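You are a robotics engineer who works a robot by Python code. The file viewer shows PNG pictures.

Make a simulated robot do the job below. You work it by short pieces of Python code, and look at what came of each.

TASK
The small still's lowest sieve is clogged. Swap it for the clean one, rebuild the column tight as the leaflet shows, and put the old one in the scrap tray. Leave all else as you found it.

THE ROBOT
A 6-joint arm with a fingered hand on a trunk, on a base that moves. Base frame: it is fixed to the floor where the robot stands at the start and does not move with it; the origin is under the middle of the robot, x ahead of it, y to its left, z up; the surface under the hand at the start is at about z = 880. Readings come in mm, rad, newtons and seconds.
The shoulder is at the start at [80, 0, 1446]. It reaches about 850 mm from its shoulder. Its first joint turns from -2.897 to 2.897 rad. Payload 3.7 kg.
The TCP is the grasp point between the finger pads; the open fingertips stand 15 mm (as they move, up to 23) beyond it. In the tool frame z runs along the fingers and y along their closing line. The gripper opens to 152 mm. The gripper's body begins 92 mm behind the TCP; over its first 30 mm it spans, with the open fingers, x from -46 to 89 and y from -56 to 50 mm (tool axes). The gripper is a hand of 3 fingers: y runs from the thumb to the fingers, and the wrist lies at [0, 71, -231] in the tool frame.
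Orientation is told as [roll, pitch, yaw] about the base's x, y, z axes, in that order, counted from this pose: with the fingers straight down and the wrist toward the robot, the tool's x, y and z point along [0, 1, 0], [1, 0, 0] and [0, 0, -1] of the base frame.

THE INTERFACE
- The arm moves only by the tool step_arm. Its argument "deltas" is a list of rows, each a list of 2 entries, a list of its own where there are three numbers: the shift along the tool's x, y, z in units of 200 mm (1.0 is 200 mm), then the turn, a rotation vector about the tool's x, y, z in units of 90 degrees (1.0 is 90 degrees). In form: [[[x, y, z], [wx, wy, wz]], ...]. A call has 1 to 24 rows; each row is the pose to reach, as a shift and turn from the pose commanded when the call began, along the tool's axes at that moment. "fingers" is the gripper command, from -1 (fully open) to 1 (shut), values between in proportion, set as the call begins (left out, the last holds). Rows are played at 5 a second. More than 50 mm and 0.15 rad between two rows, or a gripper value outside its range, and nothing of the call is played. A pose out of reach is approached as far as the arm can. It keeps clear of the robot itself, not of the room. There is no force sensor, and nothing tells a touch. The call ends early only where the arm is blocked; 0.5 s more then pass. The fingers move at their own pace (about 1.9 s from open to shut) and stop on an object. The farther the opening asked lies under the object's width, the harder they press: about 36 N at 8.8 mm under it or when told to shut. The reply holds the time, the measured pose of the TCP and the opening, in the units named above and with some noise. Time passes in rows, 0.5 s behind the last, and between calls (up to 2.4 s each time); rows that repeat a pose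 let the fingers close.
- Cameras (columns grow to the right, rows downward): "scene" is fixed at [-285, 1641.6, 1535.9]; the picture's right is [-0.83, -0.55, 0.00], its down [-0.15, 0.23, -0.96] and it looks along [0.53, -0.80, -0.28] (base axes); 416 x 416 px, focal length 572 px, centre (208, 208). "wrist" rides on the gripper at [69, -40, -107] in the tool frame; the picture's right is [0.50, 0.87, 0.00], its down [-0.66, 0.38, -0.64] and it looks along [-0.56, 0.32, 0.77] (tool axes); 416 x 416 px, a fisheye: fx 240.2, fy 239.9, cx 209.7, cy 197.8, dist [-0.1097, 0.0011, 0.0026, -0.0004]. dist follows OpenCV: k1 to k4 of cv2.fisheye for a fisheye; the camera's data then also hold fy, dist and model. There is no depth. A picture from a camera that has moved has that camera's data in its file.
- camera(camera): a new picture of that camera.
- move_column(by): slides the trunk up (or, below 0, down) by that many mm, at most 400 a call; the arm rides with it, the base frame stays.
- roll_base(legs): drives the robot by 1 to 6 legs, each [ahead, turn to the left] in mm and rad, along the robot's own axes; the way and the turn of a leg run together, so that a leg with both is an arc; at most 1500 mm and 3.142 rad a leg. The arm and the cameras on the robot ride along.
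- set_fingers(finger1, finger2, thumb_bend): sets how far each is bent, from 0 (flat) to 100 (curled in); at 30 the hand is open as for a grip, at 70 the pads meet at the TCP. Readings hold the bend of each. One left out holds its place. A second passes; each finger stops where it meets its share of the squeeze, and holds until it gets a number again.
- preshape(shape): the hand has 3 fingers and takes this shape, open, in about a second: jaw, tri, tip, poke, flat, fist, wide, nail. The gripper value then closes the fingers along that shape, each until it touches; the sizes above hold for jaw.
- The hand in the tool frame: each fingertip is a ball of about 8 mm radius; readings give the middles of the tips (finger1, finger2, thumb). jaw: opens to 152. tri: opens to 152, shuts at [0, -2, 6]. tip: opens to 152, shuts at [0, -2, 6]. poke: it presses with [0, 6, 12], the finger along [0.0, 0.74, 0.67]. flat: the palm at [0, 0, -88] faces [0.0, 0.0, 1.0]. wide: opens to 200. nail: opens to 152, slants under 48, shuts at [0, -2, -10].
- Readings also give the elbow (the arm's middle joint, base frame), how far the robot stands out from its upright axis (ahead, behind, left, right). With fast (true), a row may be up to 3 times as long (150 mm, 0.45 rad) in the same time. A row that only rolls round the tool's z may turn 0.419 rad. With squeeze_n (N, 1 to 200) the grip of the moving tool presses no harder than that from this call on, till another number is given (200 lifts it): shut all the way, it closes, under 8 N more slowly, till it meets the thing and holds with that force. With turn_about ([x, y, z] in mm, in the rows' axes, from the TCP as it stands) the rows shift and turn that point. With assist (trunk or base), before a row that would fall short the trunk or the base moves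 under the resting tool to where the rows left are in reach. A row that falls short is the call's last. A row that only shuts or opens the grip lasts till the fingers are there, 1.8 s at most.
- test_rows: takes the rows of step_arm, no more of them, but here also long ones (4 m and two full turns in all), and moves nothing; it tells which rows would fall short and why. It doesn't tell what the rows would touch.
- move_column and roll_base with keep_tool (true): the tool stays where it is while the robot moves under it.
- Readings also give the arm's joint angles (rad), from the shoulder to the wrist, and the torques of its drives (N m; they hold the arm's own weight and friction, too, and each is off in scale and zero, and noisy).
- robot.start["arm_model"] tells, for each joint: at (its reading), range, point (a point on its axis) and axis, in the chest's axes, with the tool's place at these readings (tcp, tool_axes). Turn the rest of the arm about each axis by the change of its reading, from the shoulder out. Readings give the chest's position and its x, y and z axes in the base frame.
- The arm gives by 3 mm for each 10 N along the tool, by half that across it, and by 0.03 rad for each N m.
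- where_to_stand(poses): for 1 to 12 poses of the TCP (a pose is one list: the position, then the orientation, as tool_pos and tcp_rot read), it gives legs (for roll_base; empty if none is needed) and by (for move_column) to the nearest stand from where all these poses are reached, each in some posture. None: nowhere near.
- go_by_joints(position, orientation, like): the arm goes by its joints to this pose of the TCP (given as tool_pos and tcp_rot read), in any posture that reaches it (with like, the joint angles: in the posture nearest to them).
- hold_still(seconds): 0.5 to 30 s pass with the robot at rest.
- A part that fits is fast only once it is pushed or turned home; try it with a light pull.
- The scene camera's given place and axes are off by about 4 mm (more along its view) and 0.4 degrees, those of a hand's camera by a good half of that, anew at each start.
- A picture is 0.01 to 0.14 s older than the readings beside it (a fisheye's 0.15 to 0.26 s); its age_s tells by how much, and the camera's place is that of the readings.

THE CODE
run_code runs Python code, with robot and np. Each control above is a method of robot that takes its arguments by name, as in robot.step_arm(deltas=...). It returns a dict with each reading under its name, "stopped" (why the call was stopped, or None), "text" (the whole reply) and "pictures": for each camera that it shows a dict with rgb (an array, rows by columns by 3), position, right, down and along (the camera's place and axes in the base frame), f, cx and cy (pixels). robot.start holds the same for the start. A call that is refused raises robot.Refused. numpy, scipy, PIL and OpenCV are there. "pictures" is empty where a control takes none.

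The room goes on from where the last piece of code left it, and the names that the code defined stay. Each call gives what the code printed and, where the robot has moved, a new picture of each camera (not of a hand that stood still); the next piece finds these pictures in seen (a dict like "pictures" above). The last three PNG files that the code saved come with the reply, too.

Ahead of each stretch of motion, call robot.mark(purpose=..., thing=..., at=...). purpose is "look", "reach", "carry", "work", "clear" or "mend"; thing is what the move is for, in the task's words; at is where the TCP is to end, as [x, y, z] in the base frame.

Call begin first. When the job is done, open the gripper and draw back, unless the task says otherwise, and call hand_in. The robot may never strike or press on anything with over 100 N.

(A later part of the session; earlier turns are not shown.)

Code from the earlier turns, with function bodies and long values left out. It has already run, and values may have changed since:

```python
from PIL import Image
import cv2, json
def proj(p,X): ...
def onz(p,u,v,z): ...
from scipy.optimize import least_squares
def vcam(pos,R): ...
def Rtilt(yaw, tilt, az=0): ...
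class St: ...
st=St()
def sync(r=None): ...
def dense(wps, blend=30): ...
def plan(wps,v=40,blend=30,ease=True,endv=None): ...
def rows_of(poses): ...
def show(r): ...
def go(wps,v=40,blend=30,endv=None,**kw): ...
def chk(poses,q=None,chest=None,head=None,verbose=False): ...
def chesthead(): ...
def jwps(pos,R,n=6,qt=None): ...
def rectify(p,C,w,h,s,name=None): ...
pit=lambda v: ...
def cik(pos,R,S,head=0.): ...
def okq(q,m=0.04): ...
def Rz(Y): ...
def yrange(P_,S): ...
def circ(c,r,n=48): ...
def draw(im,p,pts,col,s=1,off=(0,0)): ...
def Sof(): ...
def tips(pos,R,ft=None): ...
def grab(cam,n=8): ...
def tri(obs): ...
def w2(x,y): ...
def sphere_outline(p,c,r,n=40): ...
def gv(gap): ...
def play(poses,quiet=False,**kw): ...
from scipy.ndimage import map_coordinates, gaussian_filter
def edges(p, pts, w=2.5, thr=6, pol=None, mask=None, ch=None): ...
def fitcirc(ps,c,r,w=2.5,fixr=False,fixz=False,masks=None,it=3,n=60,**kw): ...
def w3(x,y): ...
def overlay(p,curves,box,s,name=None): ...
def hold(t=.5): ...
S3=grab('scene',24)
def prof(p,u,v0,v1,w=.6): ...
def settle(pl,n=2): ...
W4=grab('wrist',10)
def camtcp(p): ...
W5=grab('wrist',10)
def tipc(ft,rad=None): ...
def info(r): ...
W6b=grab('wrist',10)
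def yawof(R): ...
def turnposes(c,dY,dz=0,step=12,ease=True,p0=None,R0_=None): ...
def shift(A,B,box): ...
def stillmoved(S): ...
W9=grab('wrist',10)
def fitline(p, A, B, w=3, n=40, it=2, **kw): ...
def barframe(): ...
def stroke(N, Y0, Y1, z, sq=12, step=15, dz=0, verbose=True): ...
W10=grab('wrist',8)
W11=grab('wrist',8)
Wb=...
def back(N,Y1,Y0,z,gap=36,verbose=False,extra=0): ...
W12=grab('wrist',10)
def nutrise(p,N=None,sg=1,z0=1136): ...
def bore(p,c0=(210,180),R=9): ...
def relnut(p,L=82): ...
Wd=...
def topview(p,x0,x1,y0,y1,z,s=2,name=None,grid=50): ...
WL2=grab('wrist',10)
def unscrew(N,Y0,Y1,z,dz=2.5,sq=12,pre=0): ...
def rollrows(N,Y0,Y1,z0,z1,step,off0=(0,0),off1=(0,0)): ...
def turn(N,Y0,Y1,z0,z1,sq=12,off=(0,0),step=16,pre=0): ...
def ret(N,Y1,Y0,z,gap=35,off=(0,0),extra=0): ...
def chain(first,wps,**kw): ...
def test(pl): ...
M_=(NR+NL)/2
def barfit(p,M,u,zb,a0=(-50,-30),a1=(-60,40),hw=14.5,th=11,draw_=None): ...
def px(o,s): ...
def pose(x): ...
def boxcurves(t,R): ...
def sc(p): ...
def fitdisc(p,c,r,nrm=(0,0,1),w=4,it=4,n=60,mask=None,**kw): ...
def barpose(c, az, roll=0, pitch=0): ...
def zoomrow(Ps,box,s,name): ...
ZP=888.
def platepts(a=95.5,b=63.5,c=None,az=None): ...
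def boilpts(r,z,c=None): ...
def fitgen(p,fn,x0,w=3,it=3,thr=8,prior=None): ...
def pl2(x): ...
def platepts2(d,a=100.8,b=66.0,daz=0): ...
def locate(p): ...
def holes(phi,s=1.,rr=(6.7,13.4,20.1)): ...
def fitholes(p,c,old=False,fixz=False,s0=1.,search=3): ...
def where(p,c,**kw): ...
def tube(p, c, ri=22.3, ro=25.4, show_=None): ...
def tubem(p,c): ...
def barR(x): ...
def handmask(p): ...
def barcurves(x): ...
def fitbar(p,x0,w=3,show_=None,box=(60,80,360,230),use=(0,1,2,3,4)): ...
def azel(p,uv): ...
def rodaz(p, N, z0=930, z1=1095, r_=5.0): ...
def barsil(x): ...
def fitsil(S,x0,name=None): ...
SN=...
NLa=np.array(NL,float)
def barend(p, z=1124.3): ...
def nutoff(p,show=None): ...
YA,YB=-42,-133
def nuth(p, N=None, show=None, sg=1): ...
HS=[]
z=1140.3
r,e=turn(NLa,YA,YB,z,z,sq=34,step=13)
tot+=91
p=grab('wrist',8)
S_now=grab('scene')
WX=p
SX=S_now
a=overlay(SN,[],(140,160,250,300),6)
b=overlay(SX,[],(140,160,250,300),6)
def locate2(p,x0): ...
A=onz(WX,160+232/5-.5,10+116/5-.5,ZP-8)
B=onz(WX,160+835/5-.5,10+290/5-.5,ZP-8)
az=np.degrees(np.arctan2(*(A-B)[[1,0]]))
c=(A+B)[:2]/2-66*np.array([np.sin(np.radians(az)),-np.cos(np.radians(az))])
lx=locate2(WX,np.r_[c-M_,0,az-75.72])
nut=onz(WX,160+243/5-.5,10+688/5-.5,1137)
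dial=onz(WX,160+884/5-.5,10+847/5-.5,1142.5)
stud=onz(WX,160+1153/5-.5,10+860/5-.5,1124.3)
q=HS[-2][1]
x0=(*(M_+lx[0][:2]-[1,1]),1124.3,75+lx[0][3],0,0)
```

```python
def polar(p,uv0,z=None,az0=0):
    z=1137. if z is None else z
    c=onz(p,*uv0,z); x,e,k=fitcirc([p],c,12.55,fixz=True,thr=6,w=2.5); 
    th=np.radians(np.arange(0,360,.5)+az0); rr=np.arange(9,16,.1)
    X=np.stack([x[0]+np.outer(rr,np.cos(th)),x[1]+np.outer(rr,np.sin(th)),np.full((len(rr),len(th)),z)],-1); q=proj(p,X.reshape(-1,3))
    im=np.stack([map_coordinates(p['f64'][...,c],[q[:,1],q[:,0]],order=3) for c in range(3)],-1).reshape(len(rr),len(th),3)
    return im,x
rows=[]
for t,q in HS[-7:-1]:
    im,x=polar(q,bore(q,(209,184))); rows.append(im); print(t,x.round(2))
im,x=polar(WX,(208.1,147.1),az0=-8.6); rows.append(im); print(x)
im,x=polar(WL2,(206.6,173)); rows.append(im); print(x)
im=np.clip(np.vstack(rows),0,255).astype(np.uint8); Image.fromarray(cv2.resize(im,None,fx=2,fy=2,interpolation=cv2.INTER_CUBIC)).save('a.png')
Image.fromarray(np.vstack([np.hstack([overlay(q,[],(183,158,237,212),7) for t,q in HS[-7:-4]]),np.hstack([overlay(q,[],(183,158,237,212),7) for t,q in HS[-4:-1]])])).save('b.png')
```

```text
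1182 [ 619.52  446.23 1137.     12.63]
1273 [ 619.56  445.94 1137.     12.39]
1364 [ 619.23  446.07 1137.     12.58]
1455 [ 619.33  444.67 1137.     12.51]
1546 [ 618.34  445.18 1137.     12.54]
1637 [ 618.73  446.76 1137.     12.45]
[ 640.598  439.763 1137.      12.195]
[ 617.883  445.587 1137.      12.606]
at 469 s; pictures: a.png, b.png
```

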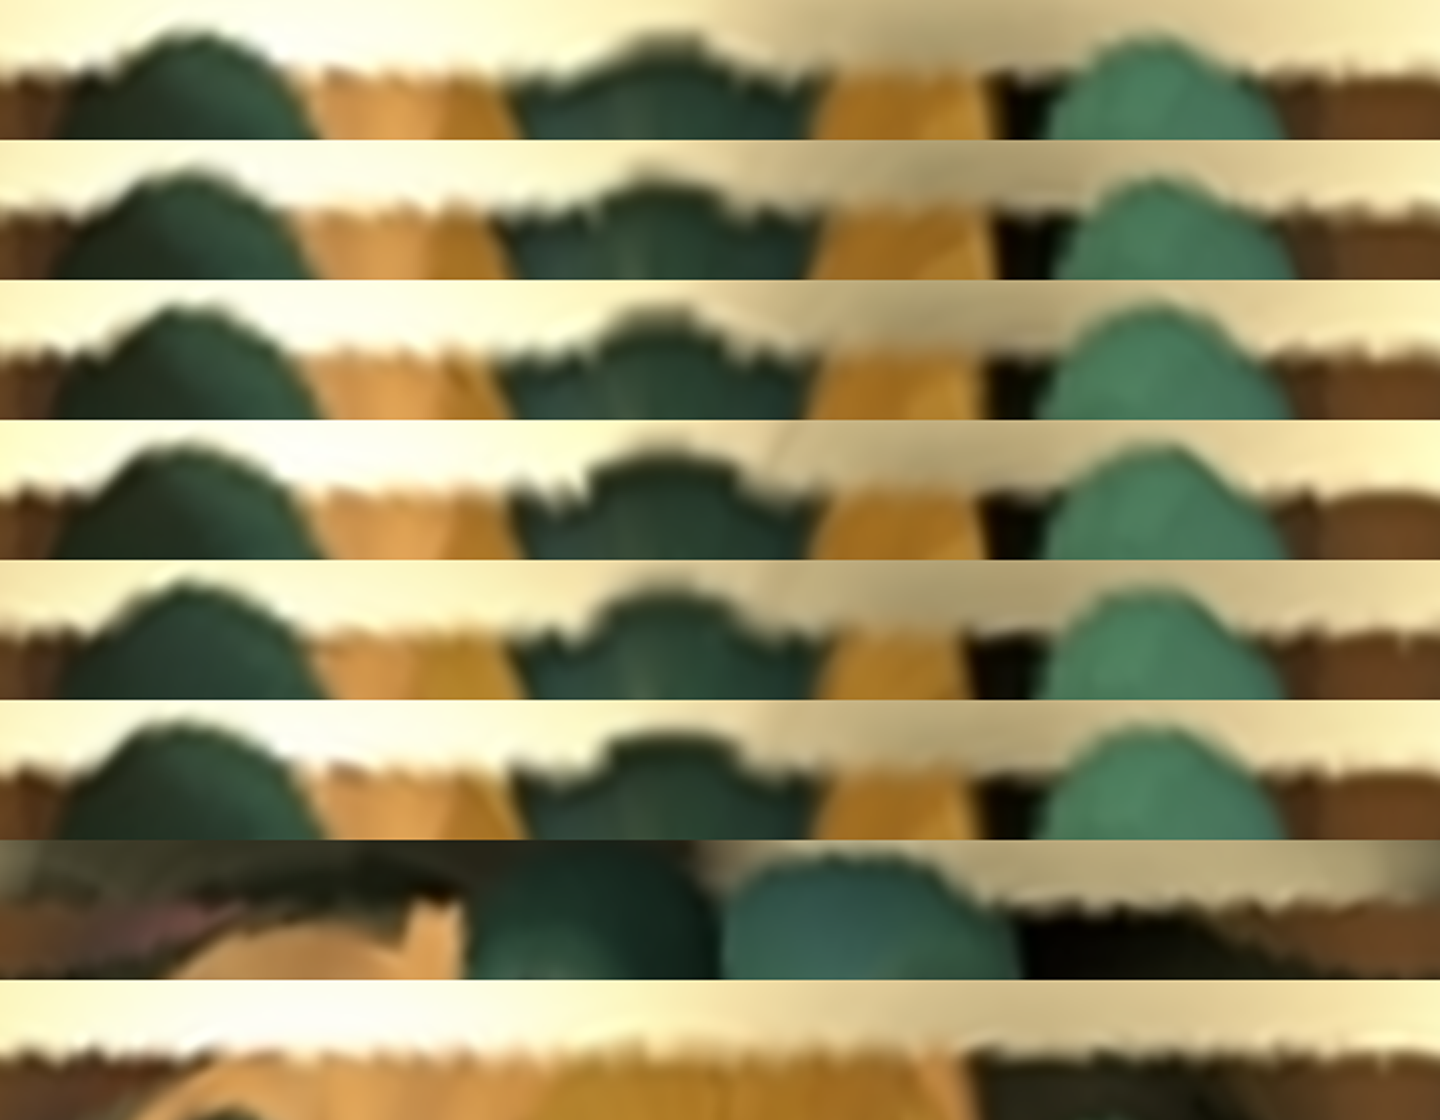

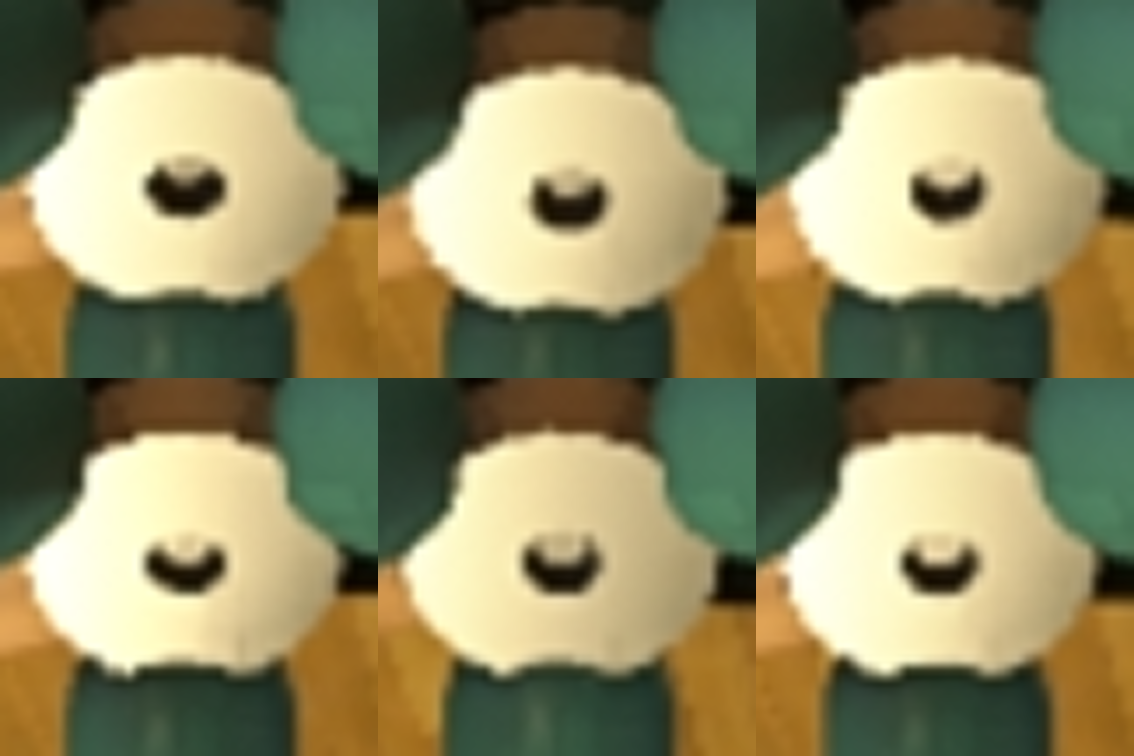

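```python
def darkarea(p,uv0=None,z=1137.):
    uv=bore(p,(209,182) if uv0 is None else uv0,R=10); c=onz(p,*uv,z); o=np.array(p['position']); d=(c-o)[:2]; tan=np.linalg.norm(d)/(o[2]-z); e1=d/np.linalg.norm(d); e2=np.array([-e1[1],e1[0]])
    s=np.arange(-6.5,6.5,.1); A,B=np.meshgrid(s,s,indexing='ij'); X=np.stack([c[0]+A*e1[0]+B*e2[0],c[1]+A*e1[1]+B*e2[1],np.full(A.shape,z)],-1); q=proj(p,X.reshape(-1,3))
    g=map_coordinates(p['f64'].mean(2),[q[:,1],q[:,0]],order=3).reshape(A.shape); R2=(A+.6)**2+B**2; ring=(R2>4.6**2)&(R2<5.8**2)
    M=np.stack([np.ones(ring.sum()),A[ring],B[ring],B[ring]**2],-1); co=np.linalg.lstsq(M,g[ring],rcond=None)[0]; bg=co[0]+co[1]*A+co[2]*B+co[3]*B**2
    lo=np.percentile(g,1); w=np.clip((bg-g)/(bg-18),0,1); w=np.clip((w-.2)/.6,0,1)*(R2<4.6**2)
    mid=np.abs(B)<1.0
    return round(w.sum()*.01,1),round((w*mid).sum()*.01/2.0,2),round(tan,3),g
tiles=[]
for nm,q,uv in [(t,q,None) for t,q in HS[3:-1]]+[('WX',WX,(208,148)),('WL2',WL2,(207,174)),('W4',W4,None),('W5',W5,None),('W6b',W6b,None),('W9',W9,None),('W10',W10,None),('W11',W11,None),('W12',W12,None)]:
    a,t,tn,g=darkarea(q,uv); print(nm,'area',a,'thick',t,'tan',tn,'depth',round((t-.4)/tn,2)); tiles.append(np.clip(g,0,255).astype(np.uint8))
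while len(tiles)%7: tiles.append(tiles[0]*0)
Image.fromarray(cv2.resize(np.vstack([np.hstack(tiles[i:i+7]) for i in range(0,len(tiles),7)]),None,fx=1.5,fy=1.5)).save('a.png')
```

```text
727 area 30.1 thick 6.13 tan 0.759 depth 7.55
818 area 30.2 thick 6.08 tan 0.751 depth 7.56
909 area 28.9 thick 5.82 tan 0.756 depth 7.17
1000 area 27.0 thick 5.12 tan 0.761 depth 6.2
1091 area 25.5 thick 4.77 tan 0.75 depth 5.83
1182 area 24.0 thick 4.11 tan 0.758 depth 4.89
1273 area 21.4 thick 3.61 tan 0.768 depth 4.18
1364 area 19.8 thick 3.42 tan 0.758 depth 3.98
1455 area 20.1 thick 3.14 tan 0.757 depth 3.62
1546 area 19.9 thick 3.14 tan 0.753 depth 3.64
1637 area 18.8 thick 3.02 tan 0.755 depth 3.47
WX area 18.2 thick 2.71 tan 0.544 depth 4.25
WL2 area 19.2 thick 2.96 tan 0.692 depth 3.7
W4 area 20.4 thick 3.46 tan 0.703 depth 4.35
W5 area 21.3 thick 3.45 tan 0.715 depth 4.27
W6b area 19.9 thick 3.0 tan 0.701 depth 3.71
W9 area 23.6 thick 4.42 tan 0.716 depth 5.61
W10 area 22.6 thick 3.94 tan 0.703 depth 5.04
W11 area 24.9 thick 4.28 tan 0.734 depth 5.29
W12 area 25.7 thick 4.78 tan 0.733 depth 5.98
at 469 s; pictures: a.png
```

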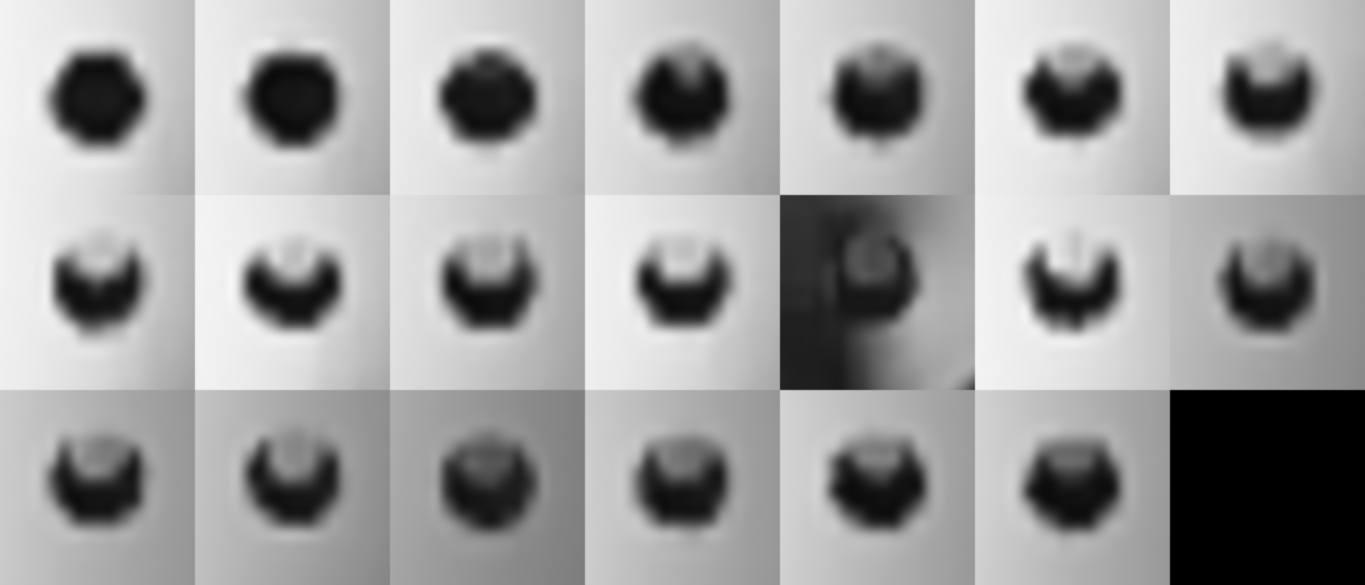

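```python
S_,hd=Sof(); N1=np.array([519.,-25.]); print(yrange(np.r_[N1,900],S_),yrange(np.r_[N1,925],S_),yrange(np.r_[N1,985],S_))
up1=[(np.array([617.5,445,1146]),Rz(-133)),(np.array([616.5,445,1158]),Rz(-133)),(np.array([616.5,443,1174]),Rz(-133))]
pl=settle(chain(up1,[((618,425,1186),Rz(-133)),((612,230,1182),Rz(-140)),((545,10,1020),Rz(-138)),(np.r_[N1,965],Rz(-135)),(np.r_[N1,925],Rz(-135))],v=42,blend=45),1)
ok=test(pl)
if ok:
    robot.mark(purpose="clear",thing="nut (far stud)",at=[616.5,443,1174])
    r=play(pl[:3],fingers=gv(6),squeeze_n=12); info(r)
    WY=grab('wrist'); SY=grab('scene'); print(locate2(WY,lx[0]),fitsil(SY,(610.9,363.7,1124.2,67.2,0,0)))
    robot.mark(purpose="reach",thing="nut",at=[519,-25,900])
    r=play(pl[3:],fingers=gv(44)); info(r)
    WZ=grab('wrist'); SZ=grab('scene'); print(fitsil(SZ,(610.9,363.7,1124.2,67.2,0,0)))
    overlay(WY,[],(160,10,416,230),5,'a.png'); overlay(WZ,[circ(np.r_[N1,898.5],12.5)],(140,100,280,230),8,'b.png')
    a=overlay(S3,[],(140,170,240,295),6); b=overlay(SZ,[],(140,170,240,295),6); Image.fromarray(np.hstack([a,b])).save('c.png')
```

```text
(-193, -71, 124) (-193, -87, 108) (-191, -107, 86)
worst 0.0 margin 0.06 dq 0.14 end q [ 1.24  0.24  0.    1.47  0.68 -1.53  1.84]
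21 rows ok
t 470.4 pos [617.3, 442.4, 1172.9] rot [   0.     0.1 -132.9] gap 5.3 bend [68.0, 68.0, 69.0] stopped None
   q [0.127, 0.817, 0.0, 1.419, 0.166, -1.555, 2.941] err [ 0.8 -0.6 -1.1] [ 0.04 -0.04  0.13] chest [85.7, 71.7, 1477.7]
   tips [[9.8, 6.0, 5.9], [-10.2, 6.6, 5.5], [-0.8, -11.9, 6.3]] centre [-0.4 -0.1] dia 7.7 world [ 617.1  442.7 1166.9] tq [0.87, 15.07, 0.28, 1.24, 0.12, 0.73, 0.05]
(array([11.727, -2.446, -2.331, -8.018]), 0.11, 101) (array([ 610.9 ,  363.7 , 1124.18,   67.21,   -0.23,    0.  ]), np.float64(0.11), [20, 13, 13, 9, 8, 8, 5, 5])
t 474.3 pos [520.7, -24.8, 923.7] rot [  -0.1    0.2 -134.8] gap 43.1 bend [59.0, 59.0, 59.0] stopped None
   q [1.243, 0.237, 0.0, 1.466, 0.679, -1.522, 1.836] err [ 1.7  0.2 -1.3] [ 0.16 -0.08  0.18] chest [85.7, 71.6, 1477.7]
   tips [[25.5, 14.3, 6.1], [-25.3, 15.8, 5.9], [-0.2, -30.6, 5.9]] centre [-0.4 -0.7] dia 43.8 world [520.9 -24.  917.7] tq [0.74, 8.37, -0.09, 1.37, 0.57, 0.2, 0.01]
(array([ 610.83,  363.66, 1124.19,   67.31,   -0.22,    0.  ]), np.float64(0.11), [20, 17, 13, 10, 8, 8, 5, 5])
at 474 s; pictures: scene, wrist, a.png, b.png, c.png
```

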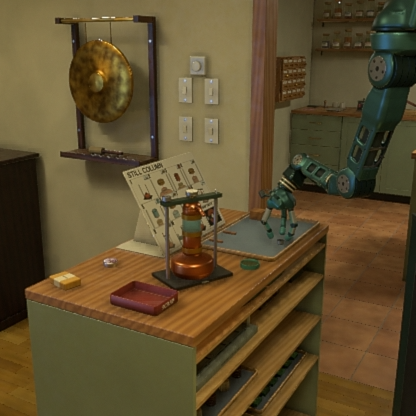

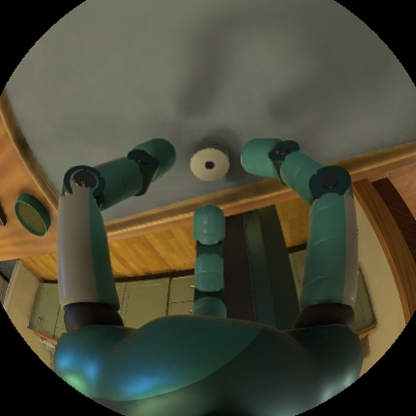

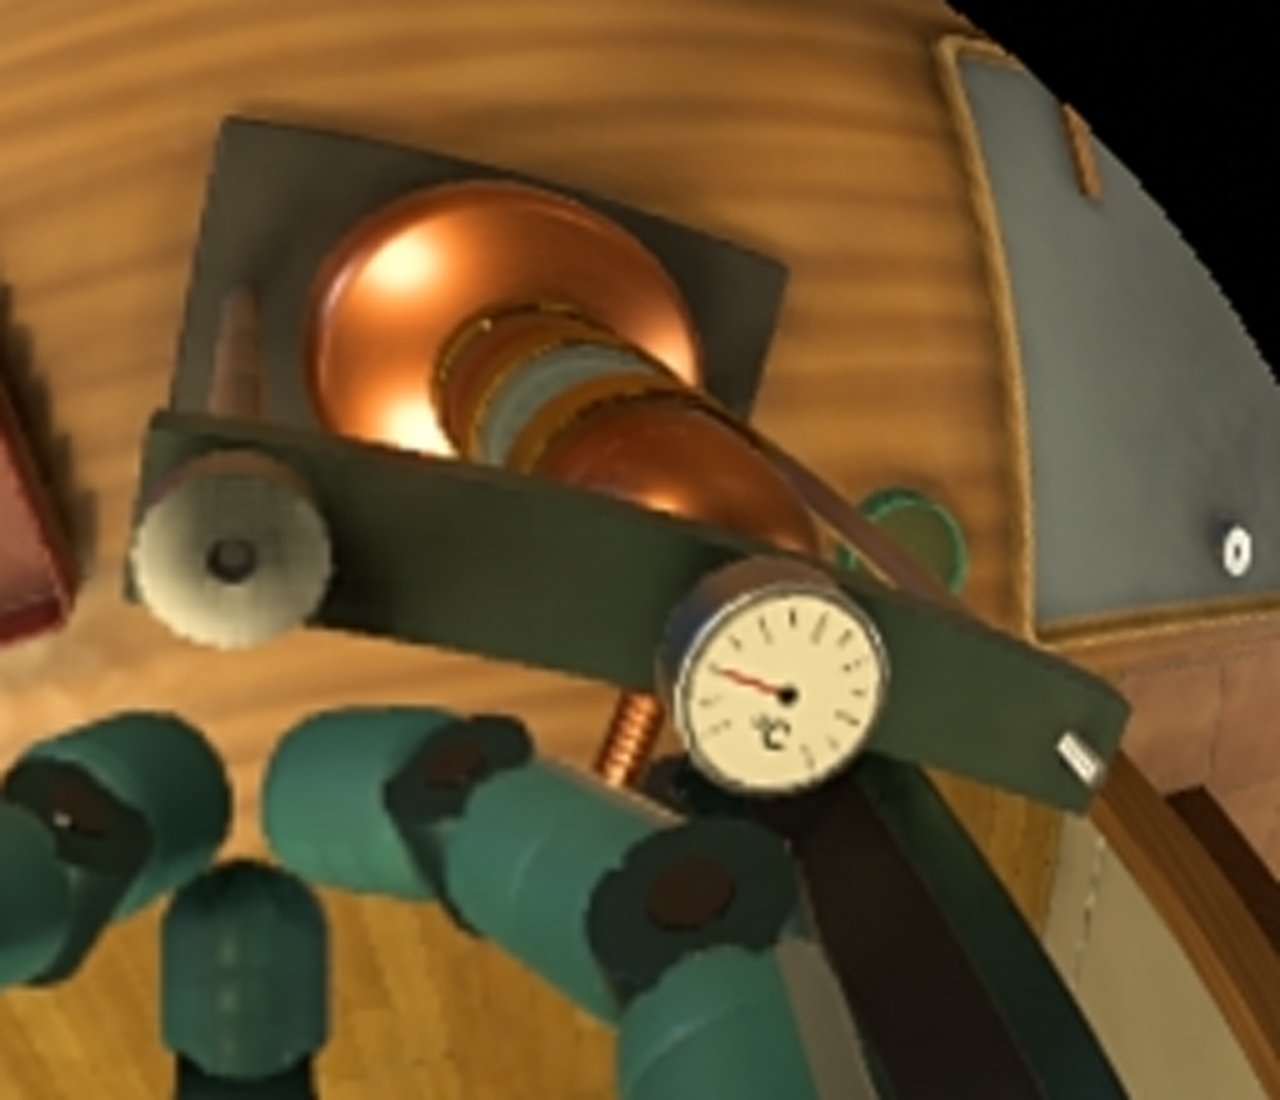

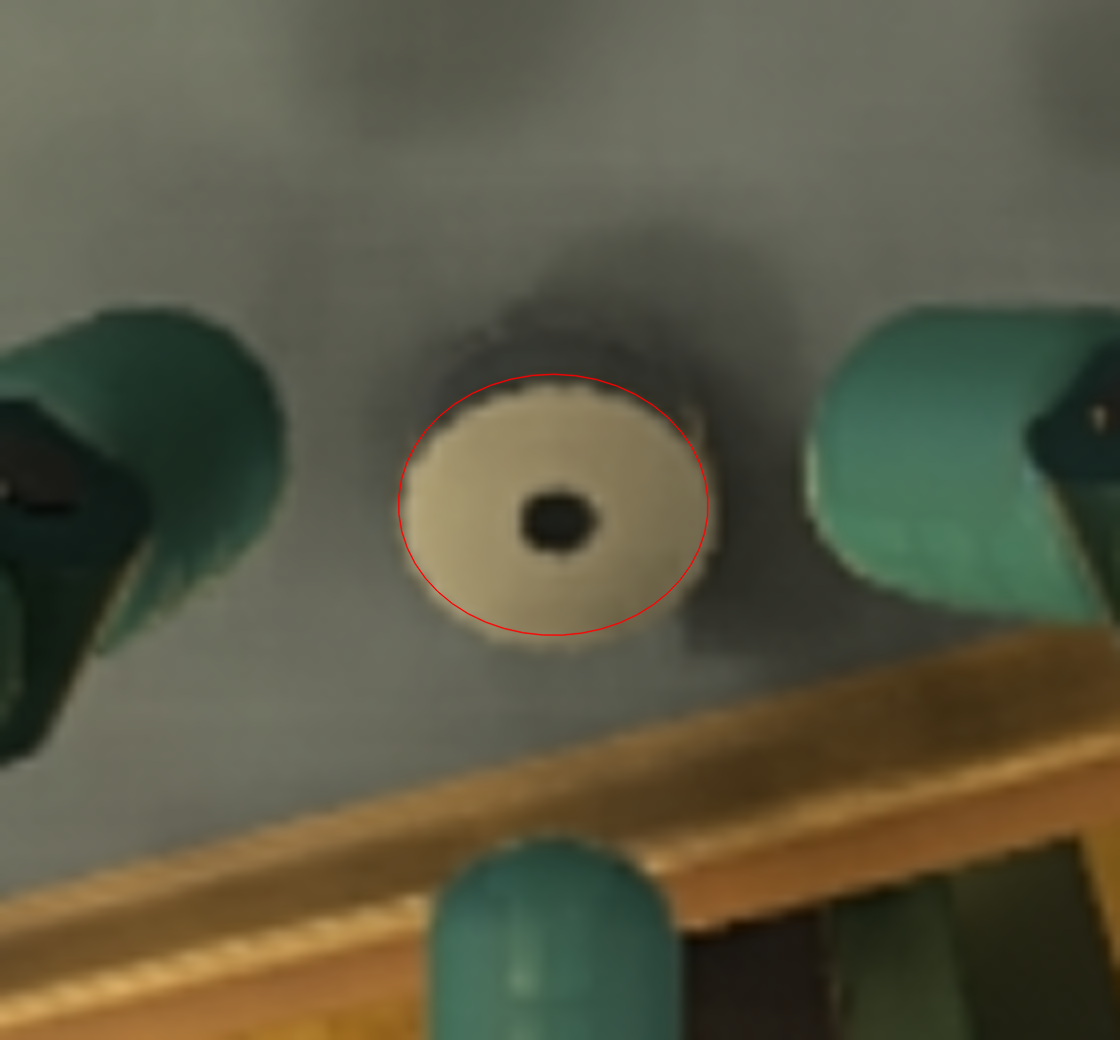

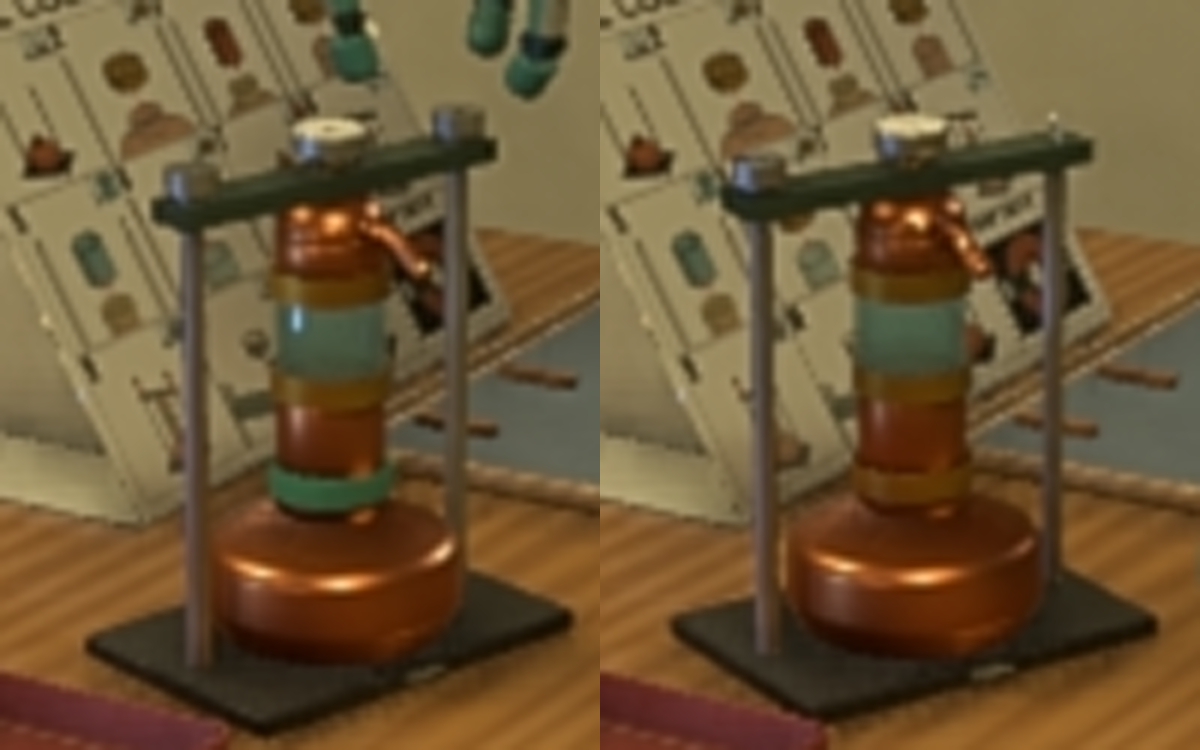

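```python
for p_,a,b in ((WY,(160+788/5-.5,10+695/5-.5),(160+722/5-.5,10+670/5-.5)),):
    d=onz(p_,*b,1142.5)-onz(p_,*a,1142.5); print('needle az',np.degrees(np.arctan2(d[1],d[0])))
d=onz(WY,160+618/5-.5,10+778/5-.5,1080)-onz(WY,160+640/5-.5,10+700/5-.5,1090); print('spout',onz(WY,160+618/5-.5,10+778/5-.5,1078).round(1),onz(WY,160+640/5-.5,10+700/5-.5,1090).round(1))
print('near stud',onz(WY,160+1066/5-.5,10+742/5-.5,1124.3).round(1),'far nut',onz(WY,160+232/5-.5,10+560/5-.5,1137).round(1))
x=fitcirc([WZ],(*onz(WZ,209.4,164.6,899)[:2],899),12.6,fixz=True); print(x,camtcp(WZ)[0].round(1))
N1=np.array([518.2,-24.8])
r=play(plan([(np.r_[N1,900.5],Rz(-135))],v=12),fingers=gv(38)); info(r)
if abs(r['tool_pos'][2]-900)<2.5:
    r=play([(np.r_[N1,900.5],Rz(-135))]*4,fingers=1,squeeze_n=12); info(r)
    WO_=grab('wrist'); overlay(WO_,[],(150,110,270,230),8,'b.png'); print(bore(WO_,(209,183)))
```

```text
needle az 62.57064810537078
spout [ 557.2  379.1 1078. ] [ 582.2  376.4 1090. ]
near stud [ 583.   294.6 1124.3] far nut [ 641.5  439.5 1137. ]
(array([518.044, -25.229, 899.   ,  12.546]), 0.11, 60) [520.7 -26.3 923.3]
t 475.6 pos [519.7, -23.5, 900.1] rot [   0.1    0.2 -134.9] gap 38.0 bend [61.0, 61.0, 60.0] stopped None
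   q [1.243, 0.237, 0.0, 1.377, 0.682, -1.452, 1.778] err [ 1.5  1.3 -0.4] [ 0.08 -0.24  0.13] chest [85.3, 71.3, 1477.0]
   tips [[22.1, 13.0, 6.0], [-22.8, 13.2, 5.2], [0.2, -27.2, 5.2]] centre [-0.4 -0.8] dia 36.8 world [520.  -22.6 894.1] tq [0.49, 7.96, 0.38, 0.67, 0.26, 0.34, -0.1]
t 476.9 pos [520.4, -24.7, 901.0] rot [   0.1    0.1 -134.9] gap 21.6 bend [65.0, 64.0, 65.0] stopped None
   q [1.243, 0.239, 0.0, 1.377, 0.682, -1.452, 1.778] err [2.2 0.1 0.5] [ 0.   -0.16  0.13] chest [85.8, 70.9, 1476.9]
   tips [[15.3, 9.3, 6.0], [-16.6, 10.1, 6.7], [-0.2, -16.6, 6.3]] centre [-0.9  1.4] dia 20.0 world [518.8 -25.1 895. ] tq [0.52, 7.07, -0.27, 0.59, 0.42, 0.11, -0.02]
(np.float64(209.3756378907862), np.float64(186.35819674355048))
at 477 s; pictures: scene, wrist, b.png
```

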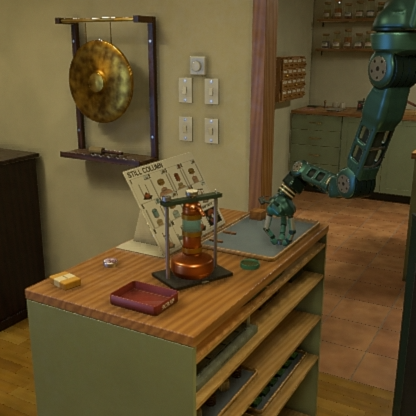

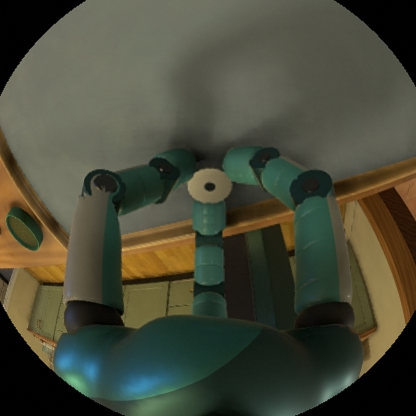

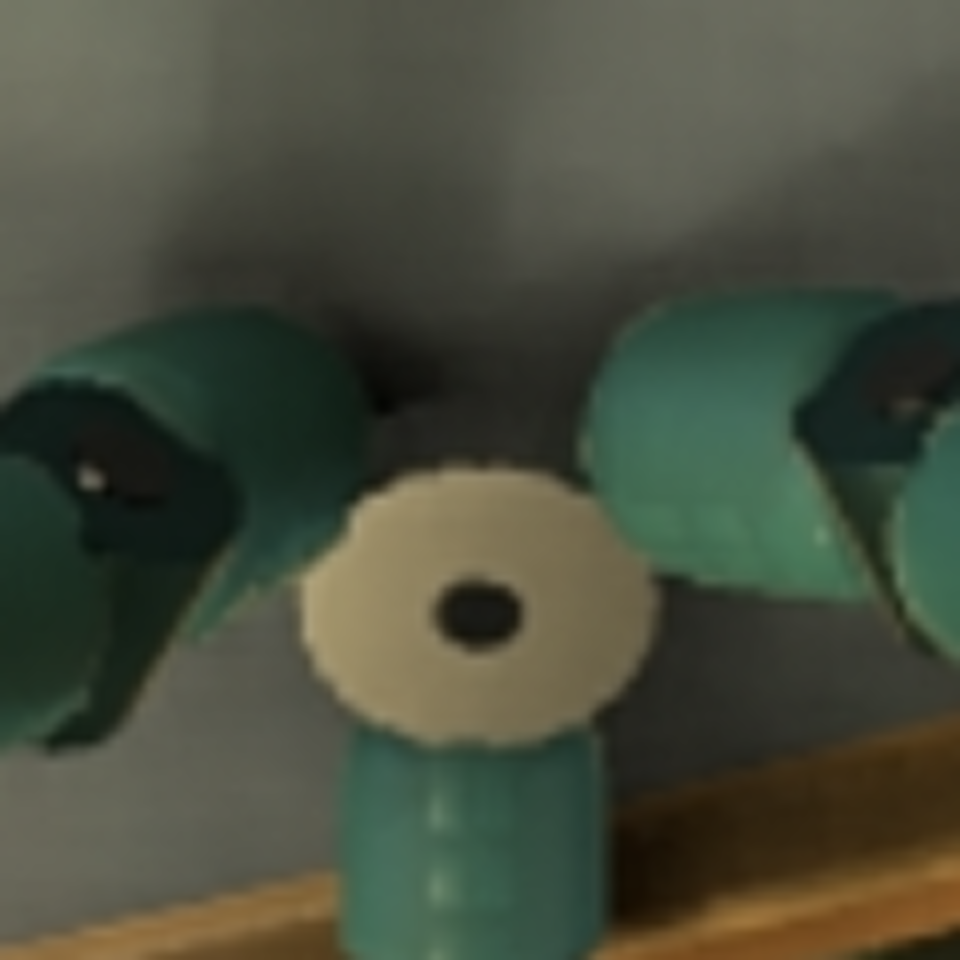

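```python
S_,hd=Sof(); NRa=np.array([579.5,287.5]); PRE=NRa+115*np.array([np.cos(hd),np.sin(hd)]); print(PRE,yrange(np.r_[PRE,1178],S_),yrange(np.r_[PRE,1143],S_))
pl=plan([(np.r_[N1+[5,3],965],Rz(-135)),((620,70,1110),Rz(-135)),((665,220,1178),Rz(-112)),(np.r_[PRE,1177],Rz(-56))],v=42,blend=55)
if test(pl):
    robot.mark(purpose="carry",thing="nut",at=[579.5,287.5,1145])
    r=play(pl,fingers=1,squeeze_n=12); info(r)
    c0=np.array(r['chest position']); p0=st.pos.copy()
    r=robot.roll_base(legs=[[-115,0]]); st.r=r; print(r['stopped'],r['t'],r['tool_pos'],np.degrees(r['tcp_rot']),r['chest position'],r['chest axes'][0]); sync(); info(r)
    WP2=grab('wrist'); SP2=grab('scene'); print(bore(WP2,(209,184)))
    overlay(WP2,[circ(np.r_[NRa,1134.5],2.8),circ(np.r_[NRa,1124.5],3.5)],(150,100,270,220),8,'a.png'); overlay(SP2,[],(160,160,240,215),14,'b.png')
```

```text
[667.917 361.035] (-143, -45, 94) (-143, -49, 96)
worst 0.0 margin 0.04 dq 0.13 end q [ 0.38  1.16  0.    0.68  0.73 -1.95  1.53]
20 rows ok
t 481.4 pos [667.8, 361.8, 1176.3] rot [ -0.1   0.1 -55.7] gap 21.7 bend [65.0, 65.0, 65.0] stopped None
   q [0.382, 1.159, 0.0, 0.674, 0.73, -1.953, 1.525] err [-0.1  0.8 -0.7] [0.06 0.11 0.25] chest [86.9, 71.2, 1477.6]
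   tips [[15.3, 9.3, 6.0], [-16.6, 9.2, 4.7], [-0.2, -16.6, 6.3]] centre [-0.6  1.2] dia 19.7 world [ 668.   360.4 1170.3] tq [0.13, 17.36, 0.08, 1.19, 0.54, 0.04, -0.02]
None 483.2 [579.0, 287.5, 1175.5] [  0.057   0.172 -55.863] [-4.4, -3.0, 1475.7] [0.7686, 0.6398, -0.0005]
   tips [[15.3, 9.3, 6.0], [-16.6, 9.2, 4.7], [-0.2, -16.6, 6.3]] centre [-0.6  1.2] dia 19.7 world [ 579.2  286.1 1169.5] tq [0.68, 17.63, 0.37, 1.41, 0.64, 0.07, 0.02]
(np.float64(209.35153439140308), np.float64(186.7081498551995))
at 483 s; pictures: scene, wrist, a.png, b.png
```

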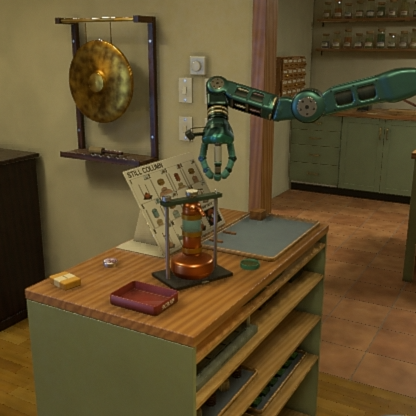

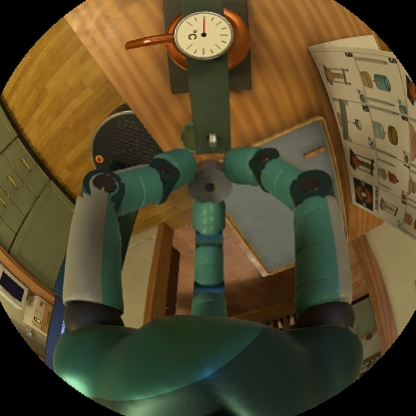

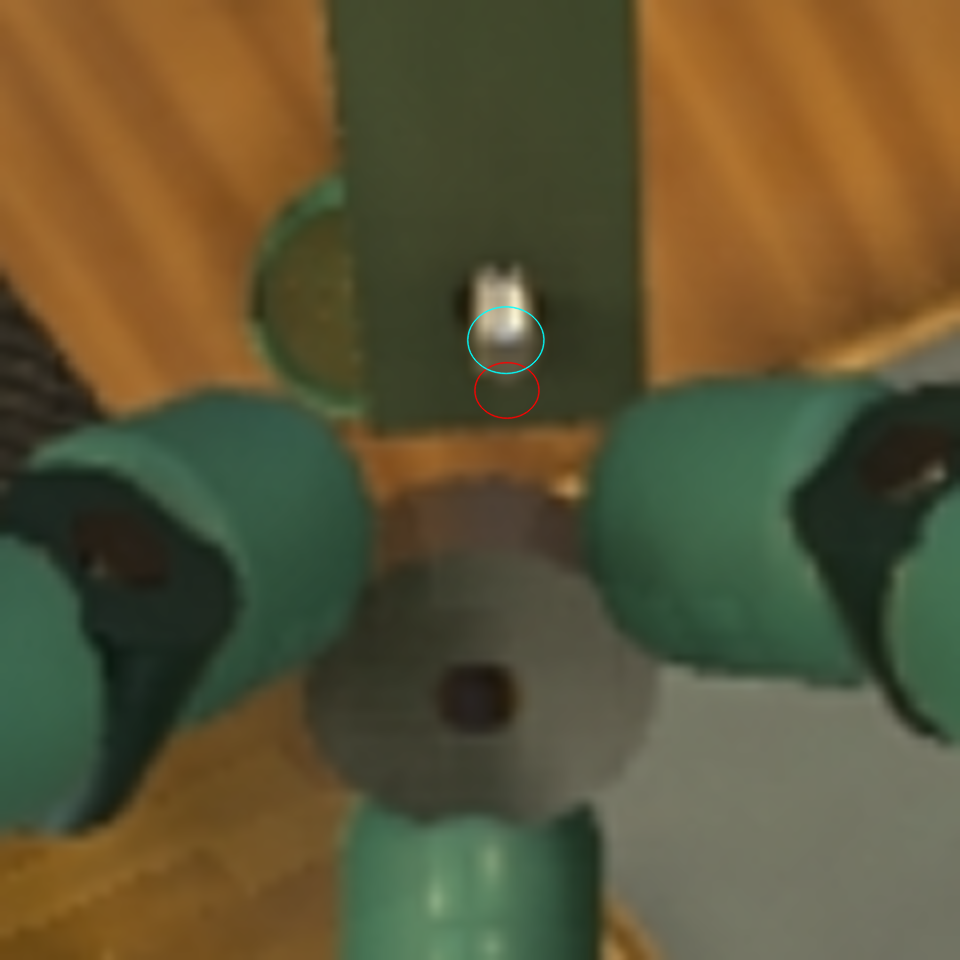

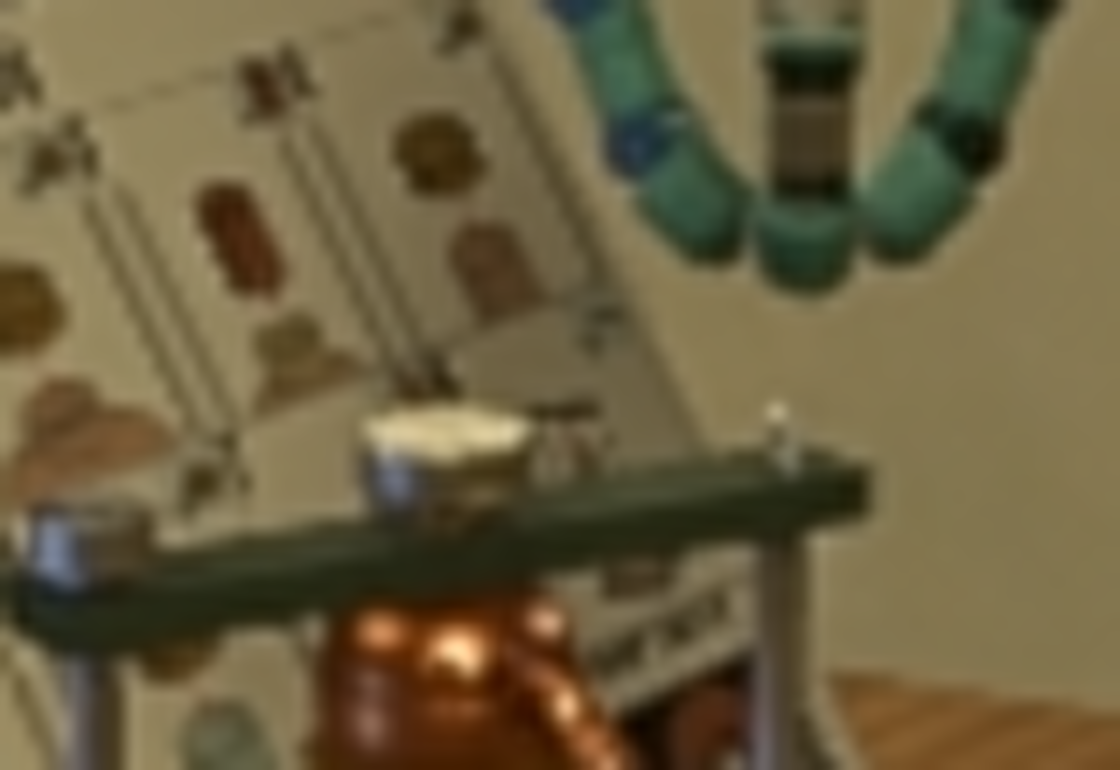

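```python
tz=camtcp(WP2)[0]; print(tz.round(1),st.pos,yawof(st.R),np.round(WP2['position'],1))
hole=onz(WP2,212.0,137.4,1124.5+tz[2]-1176.1+0.5); print('hole',hole.round(2))
x,e,k=fitcirc([WP2],(*onz(WP2,209.35,186.7,tz[2]-3)[:2],tz[2]-3),12.5,fixr=True,thr=3); print(x,e,k)
for dz in (1,2,3,4): print(dz,onz(WP2,209.35,186.7,tz[2]-dz).round(2))
d=fitcirc([WP2],(*onz(WP2,204,35,1142.5)[:2],1142.5),16.0,fixz=True,thr=20,w=4); print('dial',d)
Image.fromarray(np.hstack([topview(WP2,520,680,290,420,1124.3,s=4,grid=20),topview(WP2,520,680,290,420,1085,s=4,grid=20)])).save('a.png')
Image.fromarray(np.hstack([overlay(Wd,[],(110,0,270,150),4),overlay(WP2,[],(110,0,270,150),4)])).save('b.png')
```

```text
[ 577.6  288.1 1175.7] [ 579.   287.5 1175.5] -55.86338502525526 [ 612.2  359.6 1282.9]
hole [ 580.71  291.27 1124.59]
[ 576.008  285.636 1174.889   12.5  ] 0.18 47
1 [ 575.96  285.59 1174.69]
2 [ 575.62  284.9  1173.69]
3 [ 575.29  284.22 1172.69]
4 [ 574.95  283.53 1171.69]
dial (array([ 610.124,  365.486, 1142.5  ,   16.246]), 0.24, 55)
at 483 s; pictures: a.png, b.png
```

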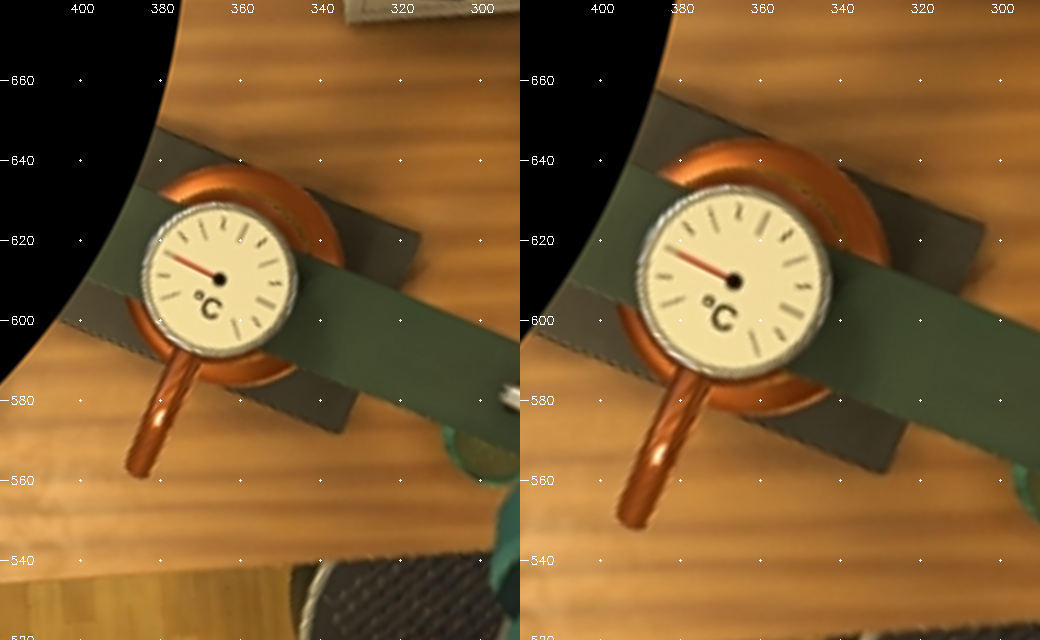

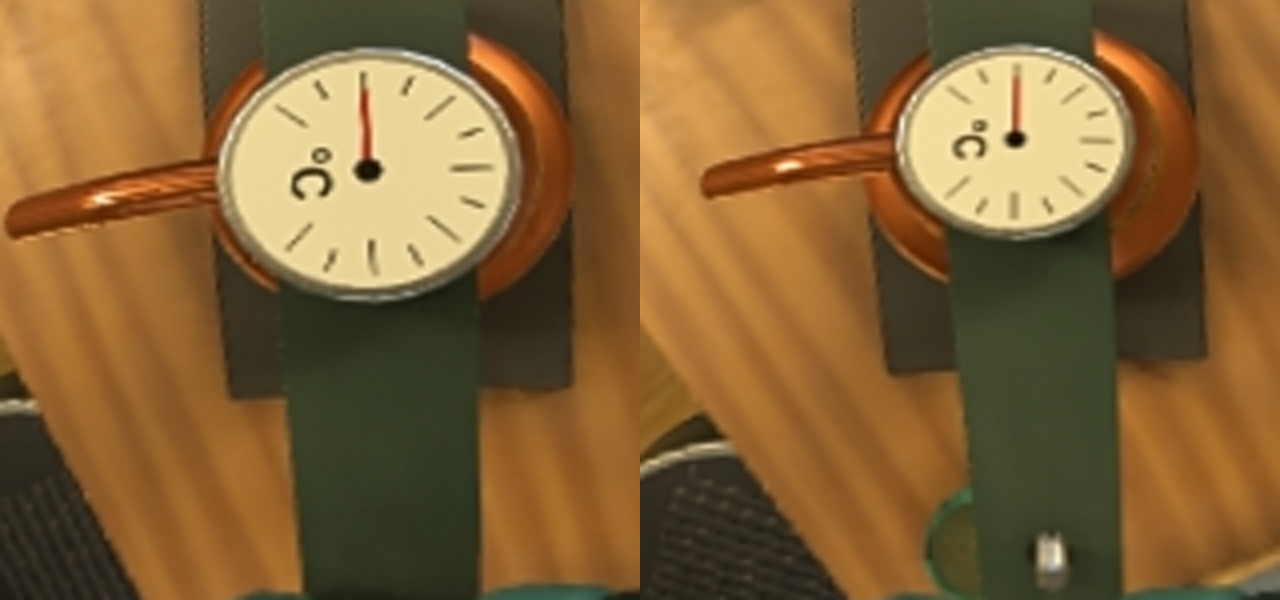

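```python
def nroff(p,c0,az0=67.2,L=79.8,uv0=(209,186)):
    tz=camtcp(p)[0][2]; hm=handmask(p)
    d,e,k=fitcirc([p],(*c0,1142.5),16.25,fixr=True,thr=20,w=5,it=5)
    zb=d[2]-18.2
    def cs(y):
        a=np.radians(y[1]); u_=np.array([np.cos(a),np.sin(a),0]); n_=np.array([np.sin(a),-np.cos(a),0]); c=np.r_[d[:2],zb]+y[0]*n_
        return [c+np.linspace(sg*y[2]*n_-22*u_,sg*y[2]*n_-72*u_,30) for sg in(1,-1)]
    y=np.array([0,az0,13.6])
    for k in range(4):
        E=[]
        for c in cs(y):
            uv=proj(p,c).round().astype(int); E.append(edges(p,c,4 if k==0 else 1.6,thr=5,mask=hm[uv[:,1],uv[:,0]]==0))
        s=least_squares(lambda y:np.concatenate([((proj(p,c[e[0]])-e[1])*e[2]).sum(1) for c,e in zip(cs(y),E)]),y,loss='cauchy',f_scale=.25); y=s.x
    a=np.radians(y[1]); hole=d[:2]+y[0]*np.array([np.sin(a),-np.cos(a)])-L*np.array([np.cos(a),np.sin(a)])
    uv=bore(p,uv0); nx,ne,nk=fitcirc([p],(*onz(p,*uv,tz-2)[:2],tz-2),12.5,fixr=True,thr=3)
    print('dial',d.round(2),e,'bar',y.round(2),'hole',hole.round(2),'bore',np.round(uv,1),'nut',nx.round(2),'ztcp',round(nx[2]-tz,1),ne,'nut-hole',(nx[:2]-hole).round(2),'at -1.5:',(onz(p,*uv,tz-1.5)[:2]-hole).round(2))
nroff(WP2,(610.1,365.5)); nroff(Wd,(598,364),75.8,uv0=(209,183)); nroff(Wb,(598,364),75.8,uv0=(209,183))
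T2=np.array([583.3,292.6]); Y2=-52
r=play(settle(plan([(np.r_[T2,1163],Rz(-54)),(np.r_[T2,1153.5],Rz(Y2))],v=10,blend=5),2),fingers=1,squeeze_n=12); info(r)
WQ2=grab('wrist'); SQ2=grab('scene'); nroff(WQ2,(610.1,365.5)); overlay(SQ2,[],(180,165,240,210),16,'b.png');
```

```text
dial [ 610.5   365.51 1143.07   16.25] 0.29 bar [ 0.63 67.68 13.27] hole [580.78 291.45] bore [209.4 186.7] nut [ 575.98  285.58 1174.84   12.5 ] ztcp -0.9 0.12 nut-hole [-4.79 -5.87] at -1.5: [-4.99 -6.21]
dial [ 598.69  363.01 1143.87   16.25] 0.21 bar [-0.34 75.02 13.26] hole [577.72 286.01] bore [209.9 183.7] nut [ 578.15  284.5  1143.08   12.5 ] ztcp -2.4 0.16 nut-hole [ 0.43 -1.51] at -1.5: [ 0.95 -0.79]
dial [ 596.61  363.76 1143.74   16.25] 0.27 bar [-0.42 76.8  13.29] hole [577.98 286.16] bore [210.  181.5] nut [ 578.07  284.34 1137.03   12.5 ] ztcp -2.7 0.19 nut-hole [ 0.09 -1.82] at -1.5: [ 0.63 -1.  ]
t 484.8 pos [582.7, 292.6, 1153.9] rot [  0.1   0.2 -52.1] gap 21.7 bend [65.0, 65.0, 65.0] stopped None
   q [0.374, 1.264, 0.0, 0.353, 0.679, -1.822, 1.337] err [-0.6  0.   0.4] [ 0.22  0.1  -0.14] chest [-4.6, -3.3, 1475.7]
   tips [[15.3, 9.3, 6.0], [-16.6, 9.2, 4.7], [-0.2, -16.6, 6.3]] centre [-0.6  1.2] dia 19.7 world [ 583.   291.3 1147.9] tq [1.06, 18.0, 0.29, 1.75, 0.45, -0.09, 0.06]
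dial [ 608.86  363.11 1143.62   16.25] 0.26 bar [-0.02 67.75 13.26] hole [578.63 289.25] bore [209.3 186.6] nut [ 580.61  290.79 1153.15   12.5 ] ztcp -0.8 0.21 nut-hole [1.98 1.54] at -1.5: [1.7  1.15]
at 485 s; pictures: scene, wrist, b.png
```

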